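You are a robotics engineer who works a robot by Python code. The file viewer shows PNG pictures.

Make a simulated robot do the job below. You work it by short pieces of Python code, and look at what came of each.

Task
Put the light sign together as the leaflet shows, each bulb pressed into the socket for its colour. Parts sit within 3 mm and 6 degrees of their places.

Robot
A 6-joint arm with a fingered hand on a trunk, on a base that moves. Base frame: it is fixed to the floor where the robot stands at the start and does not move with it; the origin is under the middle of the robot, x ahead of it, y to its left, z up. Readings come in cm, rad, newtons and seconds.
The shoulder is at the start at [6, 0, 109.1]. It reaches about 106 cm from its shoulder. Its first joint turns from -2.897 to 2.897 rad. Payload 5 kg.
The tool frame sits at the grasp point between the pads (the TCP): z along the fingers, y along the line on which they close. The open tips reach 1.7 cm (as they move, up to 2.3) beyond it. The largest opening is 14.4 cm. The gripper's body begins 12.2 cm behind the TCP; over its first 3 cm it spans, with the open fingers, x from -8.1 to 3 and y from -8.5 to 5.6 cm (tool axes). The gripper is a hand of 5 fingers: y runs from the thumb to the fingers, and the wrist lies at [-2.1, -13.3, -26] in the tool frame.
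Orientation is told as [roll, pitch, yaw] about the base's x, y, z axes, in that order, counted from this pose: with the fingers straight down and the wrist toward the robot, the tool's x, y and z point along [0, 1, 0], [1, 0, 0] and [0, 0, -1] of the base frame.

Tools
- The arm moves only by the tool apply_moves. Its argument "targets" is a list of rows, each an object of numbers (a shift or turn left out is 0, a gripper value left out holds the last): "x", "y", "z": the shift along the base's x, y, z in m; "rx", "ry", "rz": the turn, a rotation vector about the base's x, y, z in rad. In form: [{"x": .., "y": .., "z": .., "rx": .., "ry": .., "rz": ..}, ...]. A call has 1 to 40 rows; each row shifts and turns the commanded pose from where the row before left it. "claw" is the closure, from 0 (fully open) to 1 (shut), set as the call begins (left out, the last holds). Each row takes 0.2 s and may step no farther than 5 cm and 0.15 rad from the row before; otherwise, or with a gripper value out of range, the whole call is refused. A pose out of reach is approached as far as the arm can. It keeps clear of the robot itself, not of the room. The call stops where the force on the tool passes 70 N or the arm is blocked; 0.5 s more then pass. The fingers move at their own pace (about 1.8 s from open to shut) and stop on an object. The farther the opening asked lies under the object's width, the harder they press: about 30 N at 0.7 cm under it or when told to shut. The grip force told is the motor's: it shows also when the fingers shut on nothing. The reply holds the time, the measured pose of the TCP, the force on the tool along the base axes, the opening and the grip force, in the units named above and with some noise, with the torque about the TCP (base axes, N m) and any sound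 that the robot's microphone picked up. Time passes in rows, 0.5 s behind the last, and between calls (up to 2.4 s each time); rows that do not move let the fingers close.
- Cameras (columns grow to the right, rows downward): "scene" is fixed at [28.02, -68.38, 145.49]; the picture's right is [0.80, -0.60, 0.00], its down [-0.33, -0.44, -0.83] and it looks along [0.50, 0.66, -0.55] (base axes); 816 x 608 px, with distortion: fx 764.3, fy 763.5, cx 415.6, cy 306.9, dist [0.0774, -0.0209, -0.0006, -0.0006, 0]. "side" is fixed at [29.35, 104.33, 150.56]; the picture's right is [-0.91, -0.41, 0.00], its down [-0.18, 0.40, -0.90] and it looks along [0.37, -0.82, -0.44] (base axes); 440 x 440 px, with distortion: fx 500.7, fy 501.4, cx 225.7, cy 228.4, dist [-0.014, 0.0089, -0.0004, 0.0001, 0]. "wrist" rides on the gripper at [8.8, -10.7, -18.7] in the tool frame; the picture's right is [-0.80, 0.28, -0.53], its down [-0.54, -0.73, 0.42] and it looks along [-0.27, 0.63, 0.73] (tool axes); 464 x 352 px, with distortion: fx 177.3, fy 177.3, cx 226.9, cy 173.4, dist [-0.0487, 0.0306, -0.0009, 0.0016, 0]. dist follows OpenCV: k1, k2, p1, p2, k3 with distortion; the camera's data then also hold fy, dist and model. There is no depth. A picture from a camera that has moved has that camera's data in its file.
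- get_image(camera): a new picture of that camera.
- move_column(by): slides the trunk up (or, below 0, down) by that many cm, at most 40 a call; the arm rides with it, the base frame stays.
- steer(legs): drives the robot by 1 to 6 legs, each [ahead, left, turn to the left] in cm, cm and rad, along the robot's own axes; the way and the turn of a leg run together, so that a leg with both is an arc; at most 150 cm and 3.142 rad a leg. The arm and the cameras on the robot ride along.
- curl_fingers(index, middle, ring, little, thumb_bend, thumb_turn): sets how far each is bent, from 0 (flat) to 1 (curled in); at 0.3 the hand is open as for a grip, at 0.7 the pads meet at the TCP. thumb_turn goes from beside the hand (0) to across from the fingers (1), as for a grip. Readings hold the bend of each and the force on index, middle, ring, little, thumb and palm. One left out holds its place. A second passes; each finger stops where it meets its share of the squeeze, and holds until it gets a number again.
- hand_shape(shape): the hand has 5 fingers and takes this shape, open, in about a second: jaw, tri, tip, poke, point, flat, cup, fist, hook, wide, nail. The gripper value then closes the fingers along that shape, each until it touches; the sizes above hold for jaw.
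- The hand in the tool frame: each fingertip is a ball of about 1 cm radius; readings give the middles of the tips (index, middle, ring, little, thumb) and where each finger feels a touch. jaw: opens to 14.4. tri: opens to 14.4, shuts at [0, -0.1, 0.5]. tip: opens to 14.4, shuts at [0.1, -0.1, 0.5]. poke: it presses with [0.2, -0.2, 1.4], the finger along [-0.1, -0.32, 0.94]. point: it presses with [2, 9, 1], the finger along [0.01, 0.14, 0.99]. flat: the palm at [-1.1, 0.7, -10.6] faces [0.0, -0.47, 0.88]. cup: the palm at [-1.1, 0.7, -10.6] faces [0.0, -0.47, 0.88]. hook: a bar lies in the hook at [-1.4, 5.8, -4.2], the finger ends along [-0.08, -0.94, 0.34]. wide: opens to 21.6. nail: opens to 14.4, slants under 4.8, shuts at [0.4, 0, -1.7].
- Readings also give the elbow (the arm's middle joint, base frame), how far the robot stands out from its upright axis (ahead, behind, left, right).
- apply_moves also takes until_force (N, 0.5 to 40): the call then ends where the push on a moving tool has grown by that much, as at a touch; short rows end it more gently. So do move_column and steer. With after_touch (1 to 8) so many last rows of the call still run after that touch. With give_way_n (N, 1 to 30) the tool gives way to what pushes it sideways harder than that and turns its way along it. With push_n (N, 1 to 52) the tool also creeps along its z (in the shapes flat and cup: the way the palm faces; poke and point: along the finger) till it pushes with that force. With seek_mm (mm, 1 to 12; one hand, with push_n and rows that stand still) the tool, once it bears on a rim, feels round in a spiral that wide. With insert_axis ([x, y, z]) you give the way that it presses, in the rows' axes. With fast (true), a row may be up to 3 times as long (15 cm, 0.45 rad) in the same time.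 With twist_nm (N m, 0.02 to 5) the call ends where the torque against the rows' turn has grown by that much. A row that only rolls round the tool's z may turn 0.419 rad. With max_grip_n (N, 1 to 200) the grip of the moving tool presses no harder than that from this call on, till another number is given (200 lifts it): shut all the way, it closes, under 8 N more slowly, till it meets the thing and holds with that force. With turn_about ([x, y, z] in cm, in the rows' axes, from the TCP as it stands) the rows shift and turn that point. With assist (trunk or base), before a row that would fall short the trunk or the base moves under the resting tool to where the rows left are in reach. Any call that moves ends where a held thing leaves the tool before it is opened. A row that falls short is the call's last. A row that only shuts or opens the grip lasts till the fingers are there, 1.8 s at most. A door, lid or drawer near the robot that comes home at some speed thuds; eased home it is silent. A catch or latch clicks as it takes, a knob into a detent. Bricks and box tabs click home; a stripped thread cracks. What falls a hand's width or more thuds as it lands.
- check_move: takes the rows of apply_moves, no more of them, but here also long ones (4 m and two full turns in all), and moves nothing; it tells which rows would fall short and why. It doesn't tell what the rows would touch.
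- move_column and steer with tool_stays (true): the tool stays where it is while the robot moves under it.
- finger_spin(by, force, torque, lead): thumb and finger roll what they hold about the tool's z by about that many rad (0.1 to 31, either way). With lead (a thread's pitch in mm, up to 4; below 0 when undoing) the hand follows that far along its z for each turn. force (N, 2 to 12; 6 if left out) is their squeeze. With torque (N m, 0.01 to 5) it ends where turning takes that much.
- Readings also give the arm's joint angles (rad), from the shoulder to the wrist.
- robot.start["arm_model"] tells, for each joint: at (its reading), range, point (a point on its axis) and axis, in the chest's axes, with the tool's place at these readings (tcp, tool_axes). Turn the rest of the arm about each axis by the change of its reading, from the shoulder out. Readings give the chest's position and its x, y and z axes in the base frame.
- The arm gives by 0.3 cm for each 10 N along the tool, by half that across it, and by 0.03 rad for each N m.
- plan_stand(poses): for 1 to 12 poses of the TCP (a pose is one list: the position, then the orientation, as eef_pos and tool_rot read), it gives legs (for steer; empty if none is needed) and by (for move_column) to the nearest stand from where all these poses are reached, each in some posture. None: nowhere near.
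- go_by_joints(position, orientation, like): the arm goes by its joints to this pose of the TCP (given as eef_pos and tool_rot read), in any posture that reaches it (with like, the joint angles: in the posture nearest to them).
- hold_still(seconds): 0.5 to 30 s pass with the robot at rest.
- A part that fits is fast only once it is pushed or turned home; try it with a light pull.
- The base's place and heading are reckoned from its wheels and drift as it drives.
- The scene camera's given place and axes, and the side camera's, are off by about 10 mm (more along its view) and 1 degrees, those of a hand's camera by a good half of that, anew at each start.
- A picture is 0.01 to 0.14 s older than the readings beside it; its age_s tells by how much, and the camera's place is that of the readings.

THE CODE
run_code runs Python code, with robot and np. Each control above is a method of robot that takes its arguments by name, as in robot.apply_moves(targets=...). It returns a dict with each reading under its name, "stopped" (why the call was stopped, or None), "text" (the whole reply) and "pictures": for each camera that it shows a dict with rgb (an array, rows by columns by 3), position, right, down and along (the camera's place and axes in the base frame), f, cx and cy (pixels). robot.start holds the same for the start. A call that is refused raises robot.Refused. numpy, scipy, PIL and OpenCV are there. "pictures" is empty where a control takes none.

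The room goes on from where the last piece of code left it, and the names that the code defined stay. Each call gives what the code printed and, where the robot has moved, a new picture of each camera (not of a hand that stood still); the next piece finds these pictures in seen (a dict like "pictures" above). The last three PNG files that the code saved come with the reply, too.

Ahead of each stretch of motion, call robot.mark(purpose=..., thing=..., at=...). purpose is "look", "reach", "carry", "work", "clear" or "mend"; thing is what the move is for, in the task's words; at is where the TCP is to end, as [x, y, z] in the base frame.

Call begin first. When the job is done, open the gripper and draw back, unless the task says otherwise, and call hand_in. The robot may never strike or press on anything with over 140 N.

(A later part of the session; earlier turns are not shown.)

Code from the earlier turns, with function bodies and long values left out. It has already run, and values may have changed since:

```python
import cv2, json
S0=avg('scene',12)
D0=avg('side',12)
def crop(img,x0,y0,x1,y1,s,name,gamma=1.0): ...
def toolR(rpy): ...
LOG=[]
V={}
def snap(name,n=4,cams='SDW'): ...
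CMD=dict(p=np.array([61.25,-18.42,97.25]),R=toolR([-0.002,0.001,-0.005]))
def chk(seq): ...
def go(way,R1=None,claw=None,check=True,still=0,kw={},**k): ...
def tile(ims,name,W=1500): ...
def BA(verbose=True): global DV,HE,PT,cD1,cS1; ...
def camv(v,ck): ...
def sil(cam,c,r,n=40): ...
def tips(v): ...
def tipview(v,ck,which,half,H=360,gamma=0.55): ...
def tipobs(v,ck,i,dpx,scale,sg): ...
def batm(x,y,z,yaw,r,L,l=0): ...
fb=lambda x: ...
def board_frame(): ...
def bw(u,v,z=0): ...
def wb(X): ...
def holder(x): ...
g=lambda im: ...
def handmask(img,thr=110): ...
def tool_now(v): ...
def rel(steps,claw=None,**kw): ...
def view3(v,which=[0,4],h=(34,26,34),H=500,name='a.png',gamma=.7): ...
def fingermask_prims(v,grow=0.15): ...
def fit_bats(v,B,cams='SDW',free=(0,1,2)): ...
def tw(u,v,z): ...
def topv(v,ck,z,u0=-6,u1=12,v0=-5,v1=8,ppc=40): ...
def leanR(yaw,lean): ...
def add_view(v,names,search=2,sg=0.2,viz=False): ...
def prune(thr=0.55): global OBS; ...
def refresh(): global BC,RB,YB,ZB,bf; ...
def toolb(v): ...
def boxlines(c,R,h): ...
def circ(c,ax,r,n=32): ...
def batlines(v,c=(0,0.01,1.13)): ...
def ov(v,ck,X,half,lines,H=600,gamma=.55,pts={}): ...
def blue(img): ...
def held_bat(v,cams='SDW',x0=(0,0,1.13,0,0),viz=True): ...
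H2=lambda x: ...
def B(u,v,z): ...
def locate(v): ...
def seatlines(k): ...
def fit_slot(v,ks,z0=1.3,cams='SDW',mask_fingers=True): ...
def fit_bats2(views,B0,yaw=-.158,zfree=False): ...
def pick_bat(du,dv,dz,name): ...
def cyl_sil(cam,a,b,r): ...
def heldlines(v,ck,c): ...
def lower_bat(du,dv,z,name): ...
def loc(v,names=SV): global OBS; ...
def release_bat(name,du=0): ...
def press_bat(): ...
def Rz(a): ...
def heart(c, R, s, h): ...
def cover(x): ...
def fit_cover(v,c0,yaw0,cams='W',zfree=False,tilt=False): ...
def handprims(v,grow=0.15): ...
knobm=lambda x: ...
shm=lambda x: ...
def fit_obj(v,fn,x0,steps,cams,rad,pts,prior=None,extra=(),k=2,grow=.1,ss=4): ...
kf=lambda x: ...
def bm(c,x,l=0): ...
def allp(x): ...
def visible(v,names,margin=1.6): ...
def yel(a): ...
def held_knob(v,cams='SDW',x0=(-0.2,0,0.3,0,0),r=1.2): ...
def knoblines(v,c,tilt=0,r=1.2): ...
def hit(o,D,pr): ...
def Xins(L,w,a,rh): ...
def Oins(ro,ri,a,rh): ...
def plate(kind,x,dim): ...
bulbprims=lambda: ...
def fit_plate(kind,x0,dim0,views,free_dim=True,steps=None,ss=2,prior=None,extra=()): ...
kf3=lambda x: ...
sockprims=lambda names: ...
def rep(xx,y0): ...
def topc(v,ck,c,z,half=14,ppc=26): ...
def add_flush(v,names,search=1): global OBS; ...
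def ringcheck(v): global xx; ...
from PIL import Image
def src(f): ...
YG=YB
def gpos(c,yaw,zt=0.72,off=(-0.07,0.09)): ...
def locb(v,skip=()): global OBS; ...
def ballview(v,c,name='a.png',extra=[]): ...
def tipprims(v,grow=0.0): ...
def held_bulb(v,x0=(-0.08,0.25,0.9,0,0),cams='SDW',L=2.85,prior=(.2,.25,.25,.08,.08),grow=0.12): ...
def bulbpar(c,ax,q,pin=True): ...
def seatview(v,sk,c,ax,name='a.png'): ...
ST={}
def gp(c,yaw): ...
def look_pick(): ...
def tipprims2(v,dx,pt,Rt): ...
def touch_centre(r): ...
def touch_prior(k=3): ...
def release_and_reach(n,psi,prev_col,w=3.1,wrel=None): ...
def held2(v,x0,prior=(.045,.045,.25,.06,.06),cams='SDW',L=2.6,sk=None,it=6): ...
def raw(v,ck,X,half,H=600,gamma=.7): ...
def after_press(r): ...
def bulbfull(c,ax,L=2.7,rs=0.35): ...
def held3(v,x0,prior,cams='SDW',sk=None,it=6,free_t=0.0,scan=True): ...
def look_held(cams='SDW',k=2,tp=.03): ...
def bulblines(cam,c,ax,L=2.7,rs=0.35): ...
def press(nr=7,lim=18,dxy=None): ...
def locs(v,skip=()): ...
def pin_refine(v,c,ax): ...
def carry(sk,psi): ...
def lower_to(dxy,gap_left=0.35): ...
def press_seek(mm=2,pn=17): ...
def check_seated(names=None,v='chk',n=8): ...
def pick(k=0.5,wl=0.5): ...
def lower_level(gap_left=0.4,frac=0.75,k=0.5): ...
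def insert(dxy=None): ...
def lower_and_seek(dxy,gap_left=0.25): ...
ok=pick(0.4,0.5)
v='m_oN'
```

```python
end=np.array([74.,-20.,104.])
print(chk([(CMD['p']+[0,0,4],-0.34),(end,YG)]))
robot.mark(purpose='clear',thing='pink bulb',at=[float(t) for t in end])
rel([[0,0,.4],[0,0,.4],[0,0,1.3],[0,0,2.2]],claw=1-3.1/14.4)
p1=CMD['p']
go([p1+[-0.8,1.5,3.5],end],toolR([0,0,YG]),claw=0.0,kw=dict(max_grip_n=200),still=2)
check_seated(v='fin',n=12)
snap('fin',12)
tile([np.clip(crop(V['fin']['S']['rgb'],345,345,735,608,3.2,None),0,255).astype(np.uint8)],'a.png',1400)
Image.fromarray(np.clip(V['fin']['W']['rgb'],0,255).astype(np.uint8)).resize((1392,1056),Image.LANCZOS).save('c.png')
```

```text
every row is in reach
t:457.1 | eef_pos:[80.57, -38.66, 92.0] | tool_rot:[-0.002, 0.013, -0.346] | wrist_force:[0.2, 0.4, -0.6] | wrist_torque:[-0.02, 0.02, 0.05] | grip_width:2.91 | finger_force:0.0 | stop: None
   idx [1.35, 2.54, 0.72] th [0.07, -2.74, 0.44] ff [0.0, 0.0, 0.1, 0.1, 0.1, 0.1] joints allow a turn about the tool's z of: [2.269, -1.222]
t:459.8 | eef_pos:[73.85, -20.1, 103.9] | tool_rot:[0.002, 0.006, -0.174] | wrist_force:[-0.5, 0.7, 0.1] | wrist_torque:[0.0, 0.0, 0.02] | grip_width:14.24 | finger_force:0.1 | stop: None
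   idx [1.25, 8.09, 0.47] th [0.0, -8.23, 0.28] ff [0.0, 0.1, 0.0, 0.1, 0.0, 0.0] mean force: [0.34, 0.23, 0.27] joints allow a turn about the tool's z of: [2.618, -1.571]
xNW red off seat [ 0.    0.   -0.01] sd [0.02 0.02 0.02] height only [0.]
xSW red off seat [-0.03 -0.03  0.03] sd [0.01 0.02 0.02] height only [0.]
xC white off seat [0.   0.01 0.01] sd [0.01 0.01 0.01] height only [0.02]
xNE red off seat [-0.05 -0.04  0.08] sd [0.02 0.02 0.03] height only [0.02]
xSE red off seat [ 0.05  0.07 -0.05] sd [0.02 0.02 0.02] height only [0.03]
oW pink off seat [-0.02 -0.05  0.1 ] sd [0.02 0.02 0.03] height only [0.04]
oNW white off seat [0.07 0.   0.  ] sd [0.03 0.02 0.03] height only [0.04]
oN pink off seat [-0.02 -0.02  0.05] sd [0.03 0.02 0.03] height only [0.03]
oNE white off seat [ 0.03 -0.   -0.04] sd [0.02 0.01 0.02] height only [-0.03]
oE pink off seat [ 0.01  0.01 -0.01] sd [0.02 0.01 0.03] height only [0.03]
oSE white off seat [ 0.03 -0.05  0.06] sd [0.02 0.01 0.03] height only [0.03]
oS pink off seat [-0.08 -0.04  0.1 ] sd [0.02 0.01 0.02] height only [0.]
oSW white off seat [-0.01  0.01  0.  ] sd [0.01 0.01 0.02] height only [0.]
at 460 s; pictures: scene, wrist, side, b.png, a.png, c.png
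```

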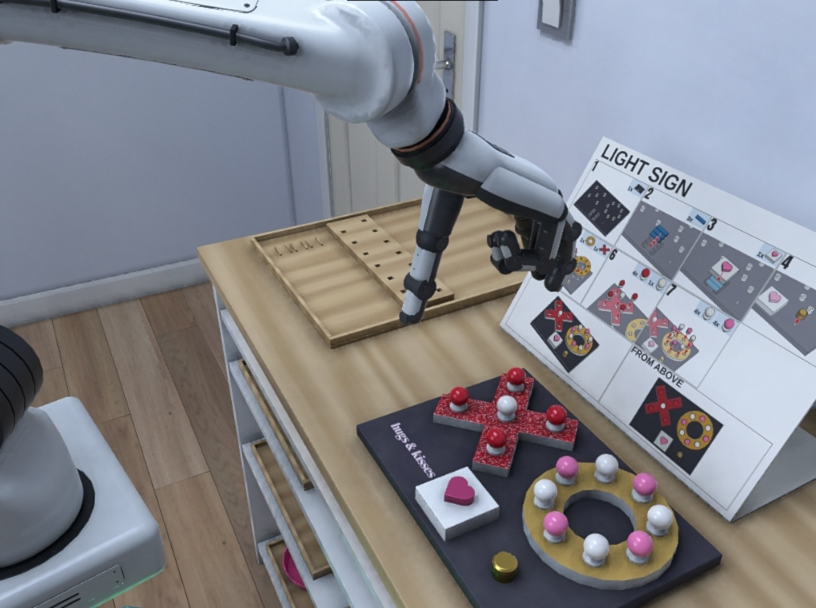

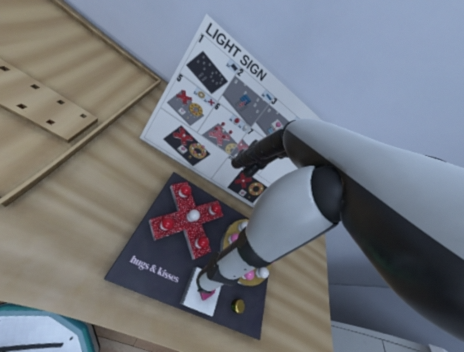

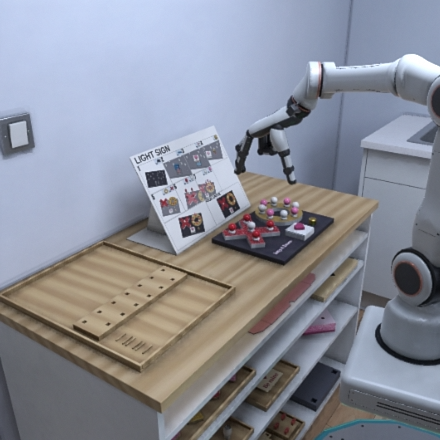

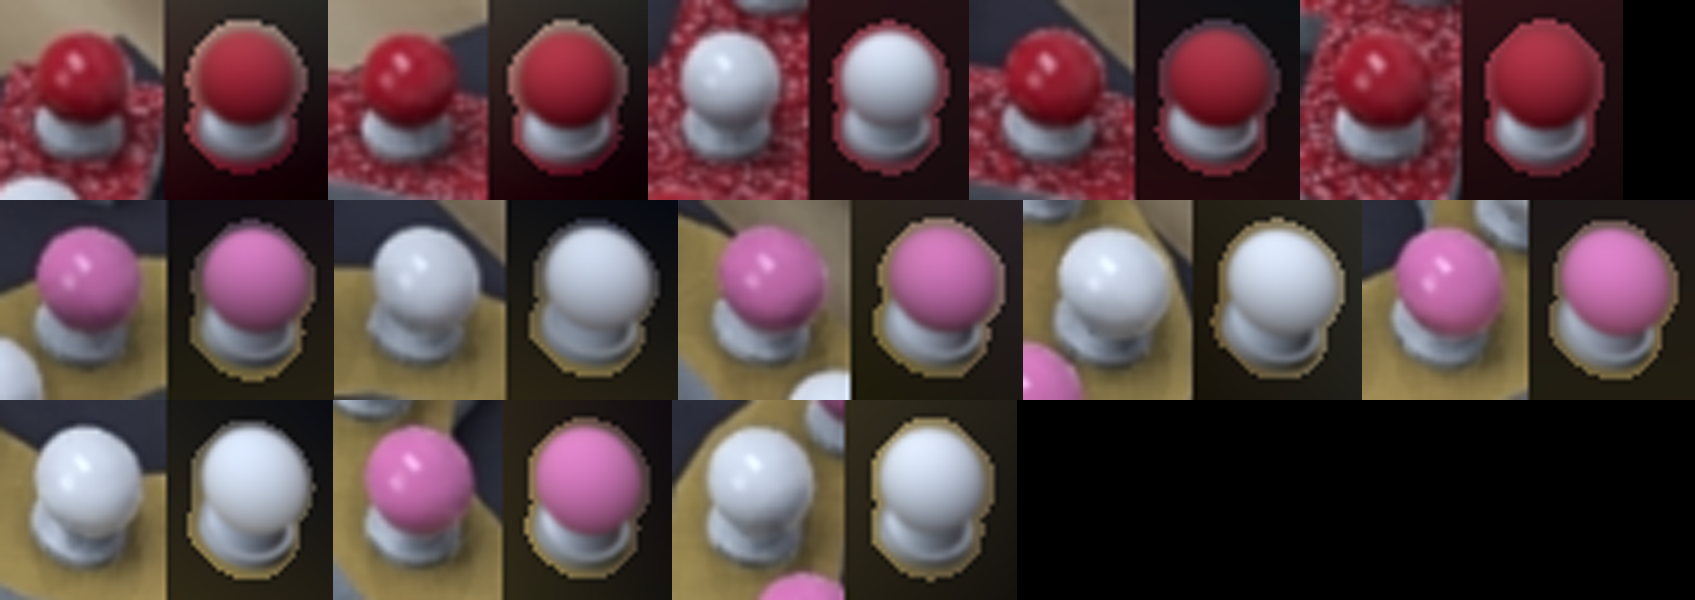

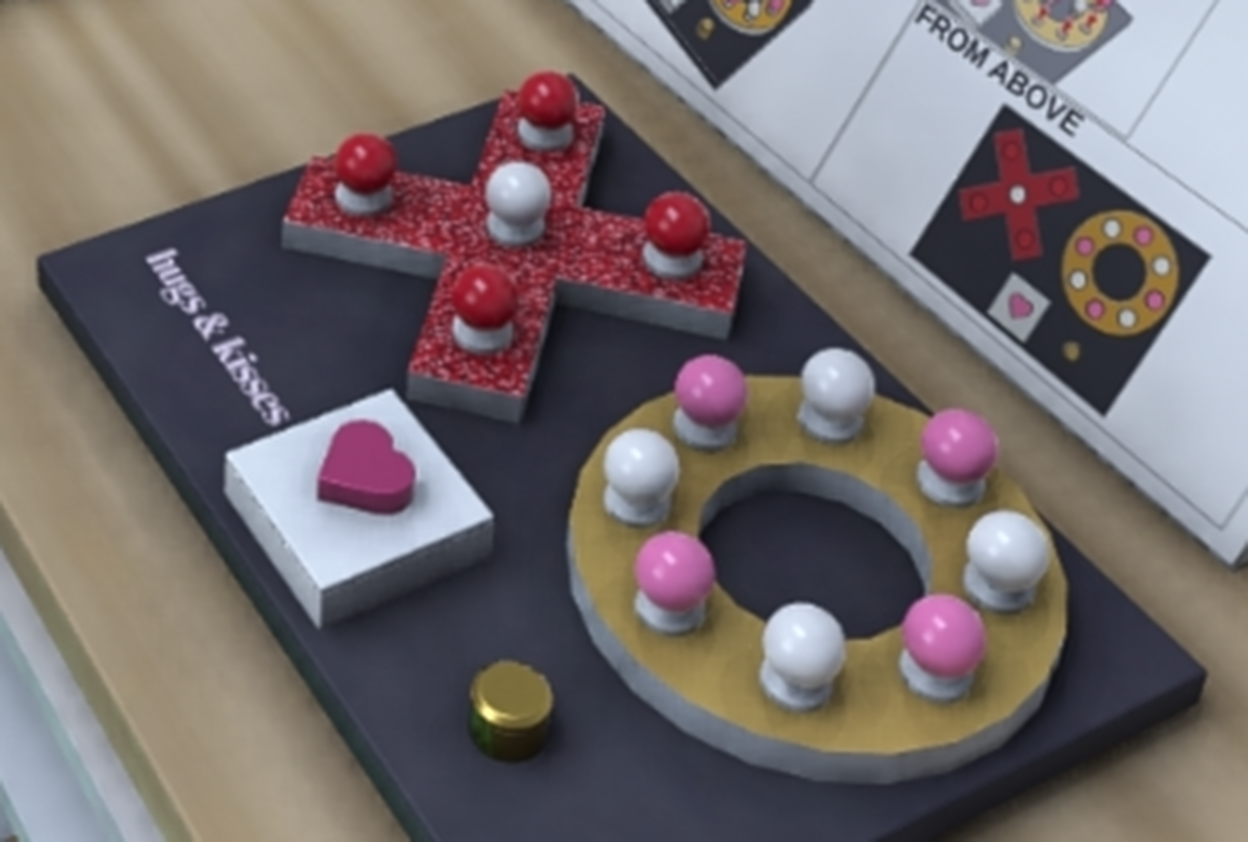

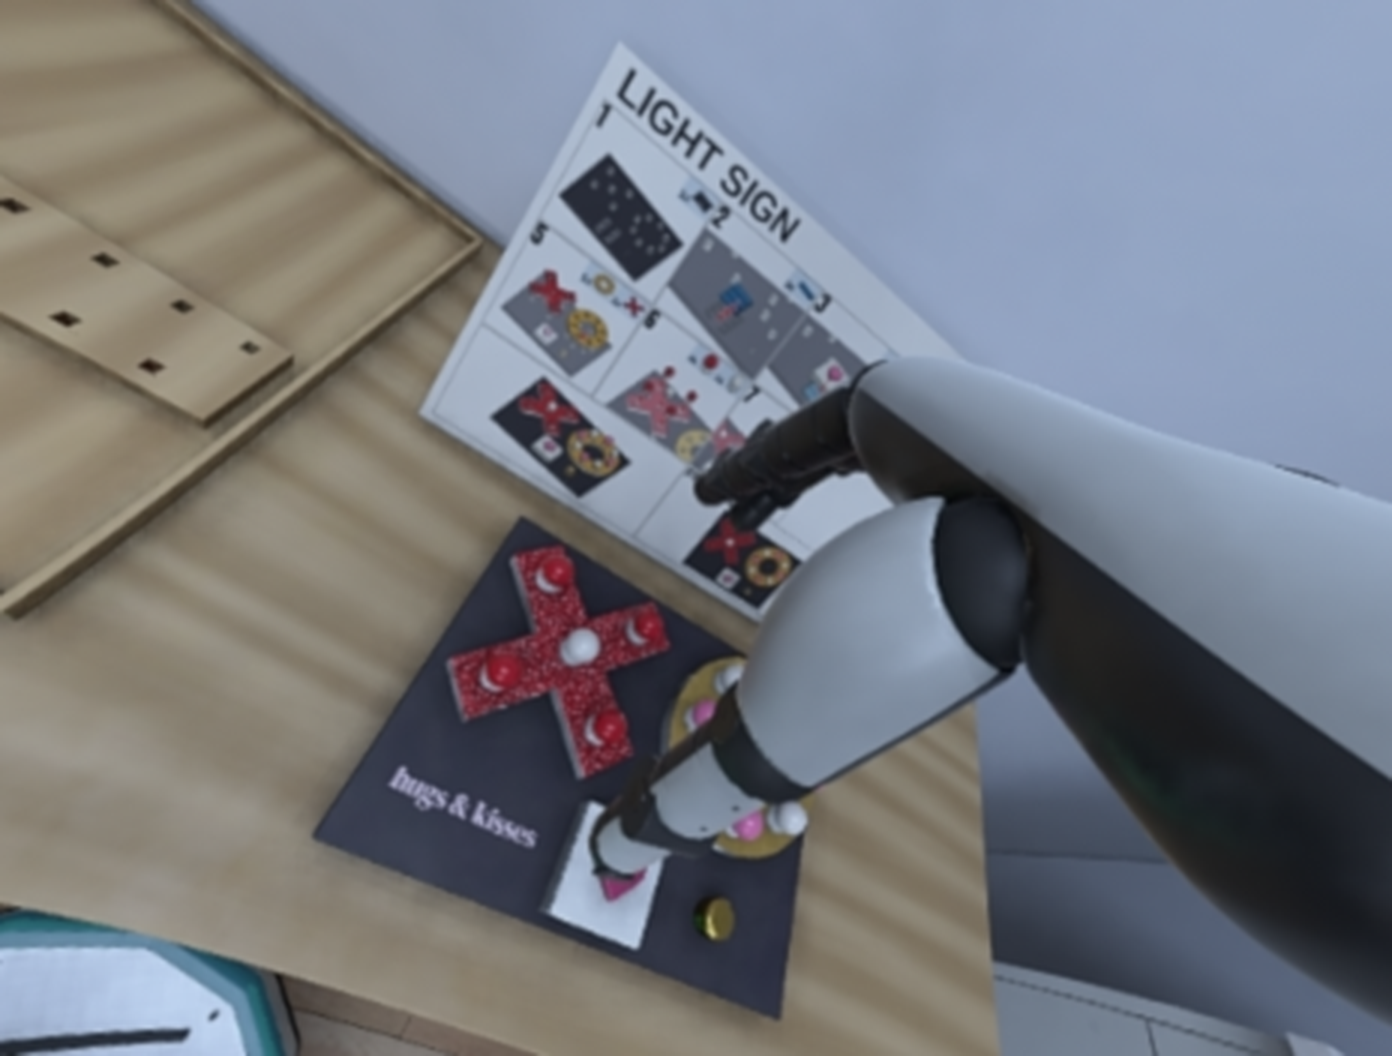

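```python
A=np.clip(S0['rgb'],0,255).astype(np.uint8); Bf=np.clip(V['fin']['S']['rgb'],0,255).astype(np.uint8)
A2=np.clip(D0['rgb'],0,255).astype(np.uint8); B2=np.clip(V['fin']['D']['rgb'],0,255).astype(np.uint8)
tile([A,Bf,cv2.addWeighted(A,.5,Bf,.5,0),cv2.resize(cv2.addWeighted(A2,.5,B2,.5,0),(608,608))],'a.png',1700)
print([ (r['t'],l) for r in LOG for l in r['text'].split('\n') if l.startswith('heard')])
```

```text
[(43.8, 'heard: snap'), (71.2, 'heard: snap'), (99.7, 'heard: snap'), (118.0, 'heard: snap'), (149.9, 'heard: snap'), (218.8, 'heard: snap'), (235.9, 'heard: snap'), (255.3, 'heard: snap'), (270.6, 'heard: snap'), (287.6, 'heard: snap'), (311.1, 'heard: snap'), (329.6, 'heard: snap'), (350.2, 'heard: snap'), (372.0, 'heard: snap'), (392.0, 'heard: snap'), (412.7, 'heard: snap'), (434.1, 'heard: snap'), (455.9, 'heard: snap')]
at 460 s; pictures: a.png
```

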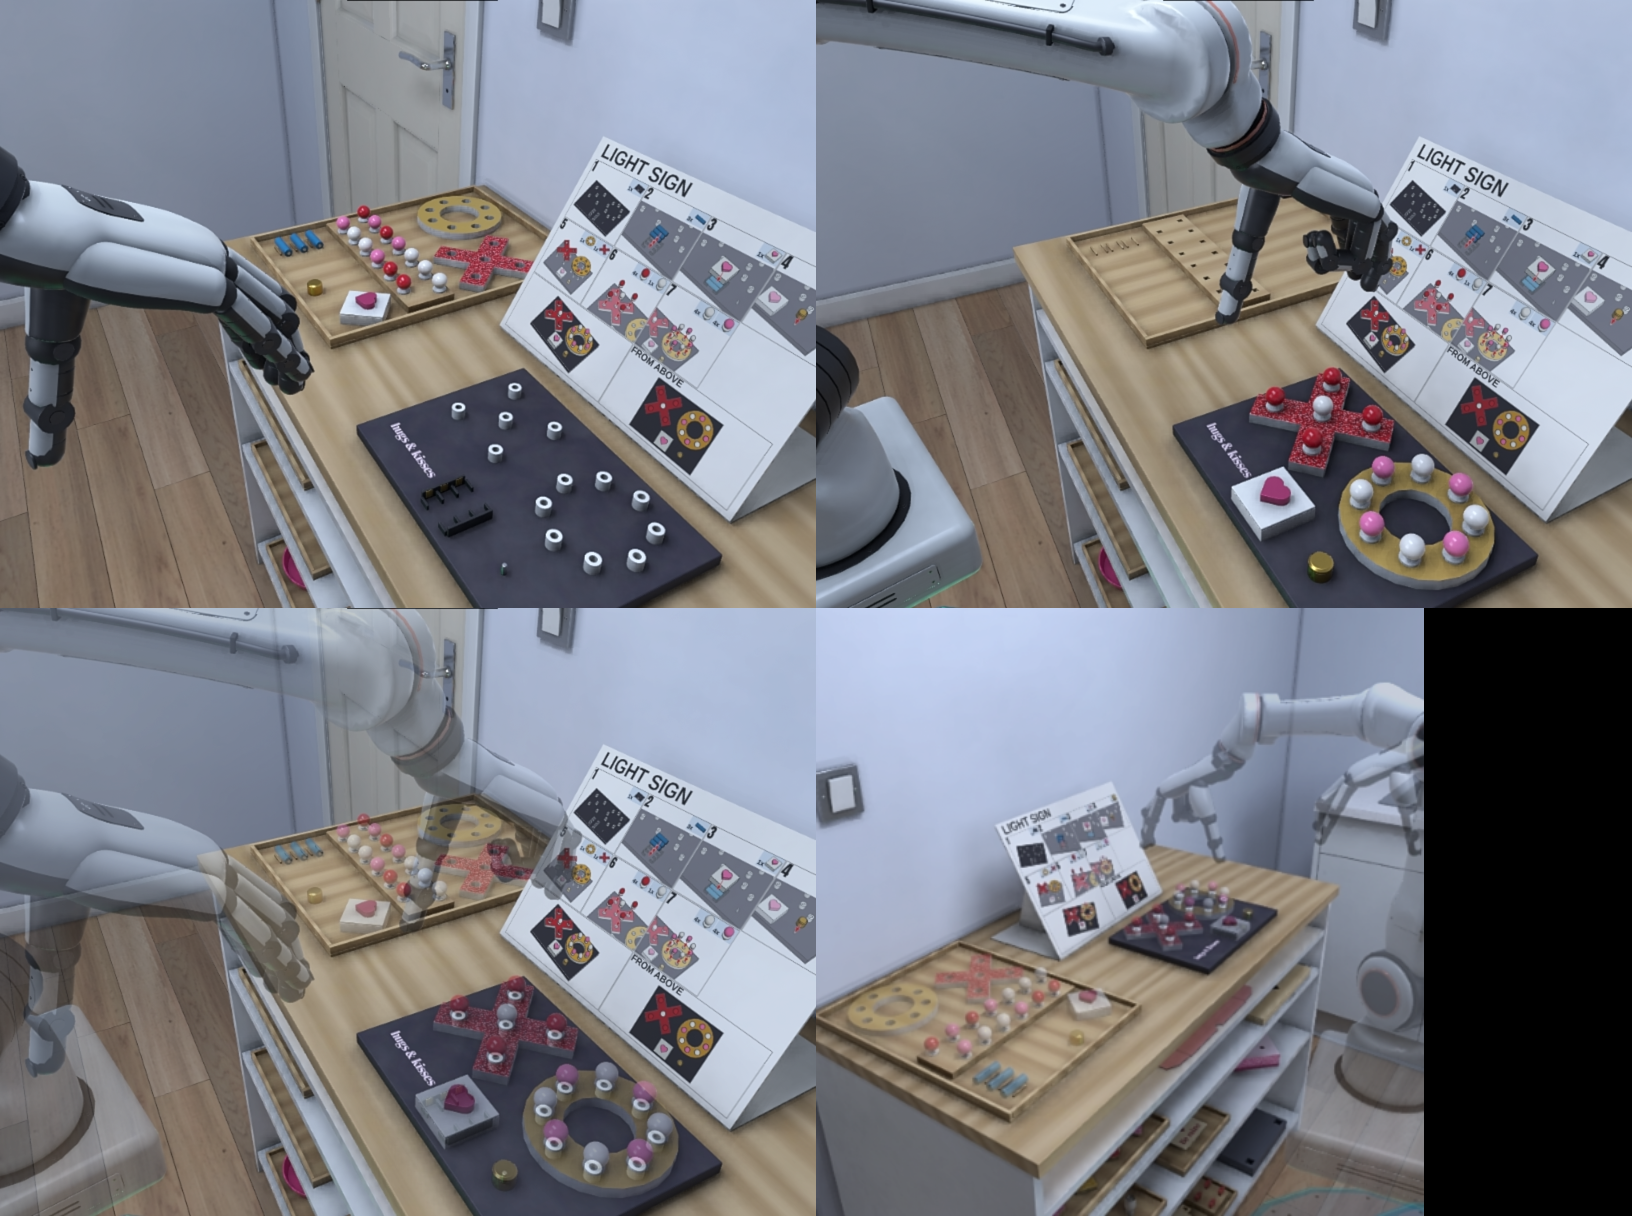

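Request:
hand_in()

```text
Handed in.
```

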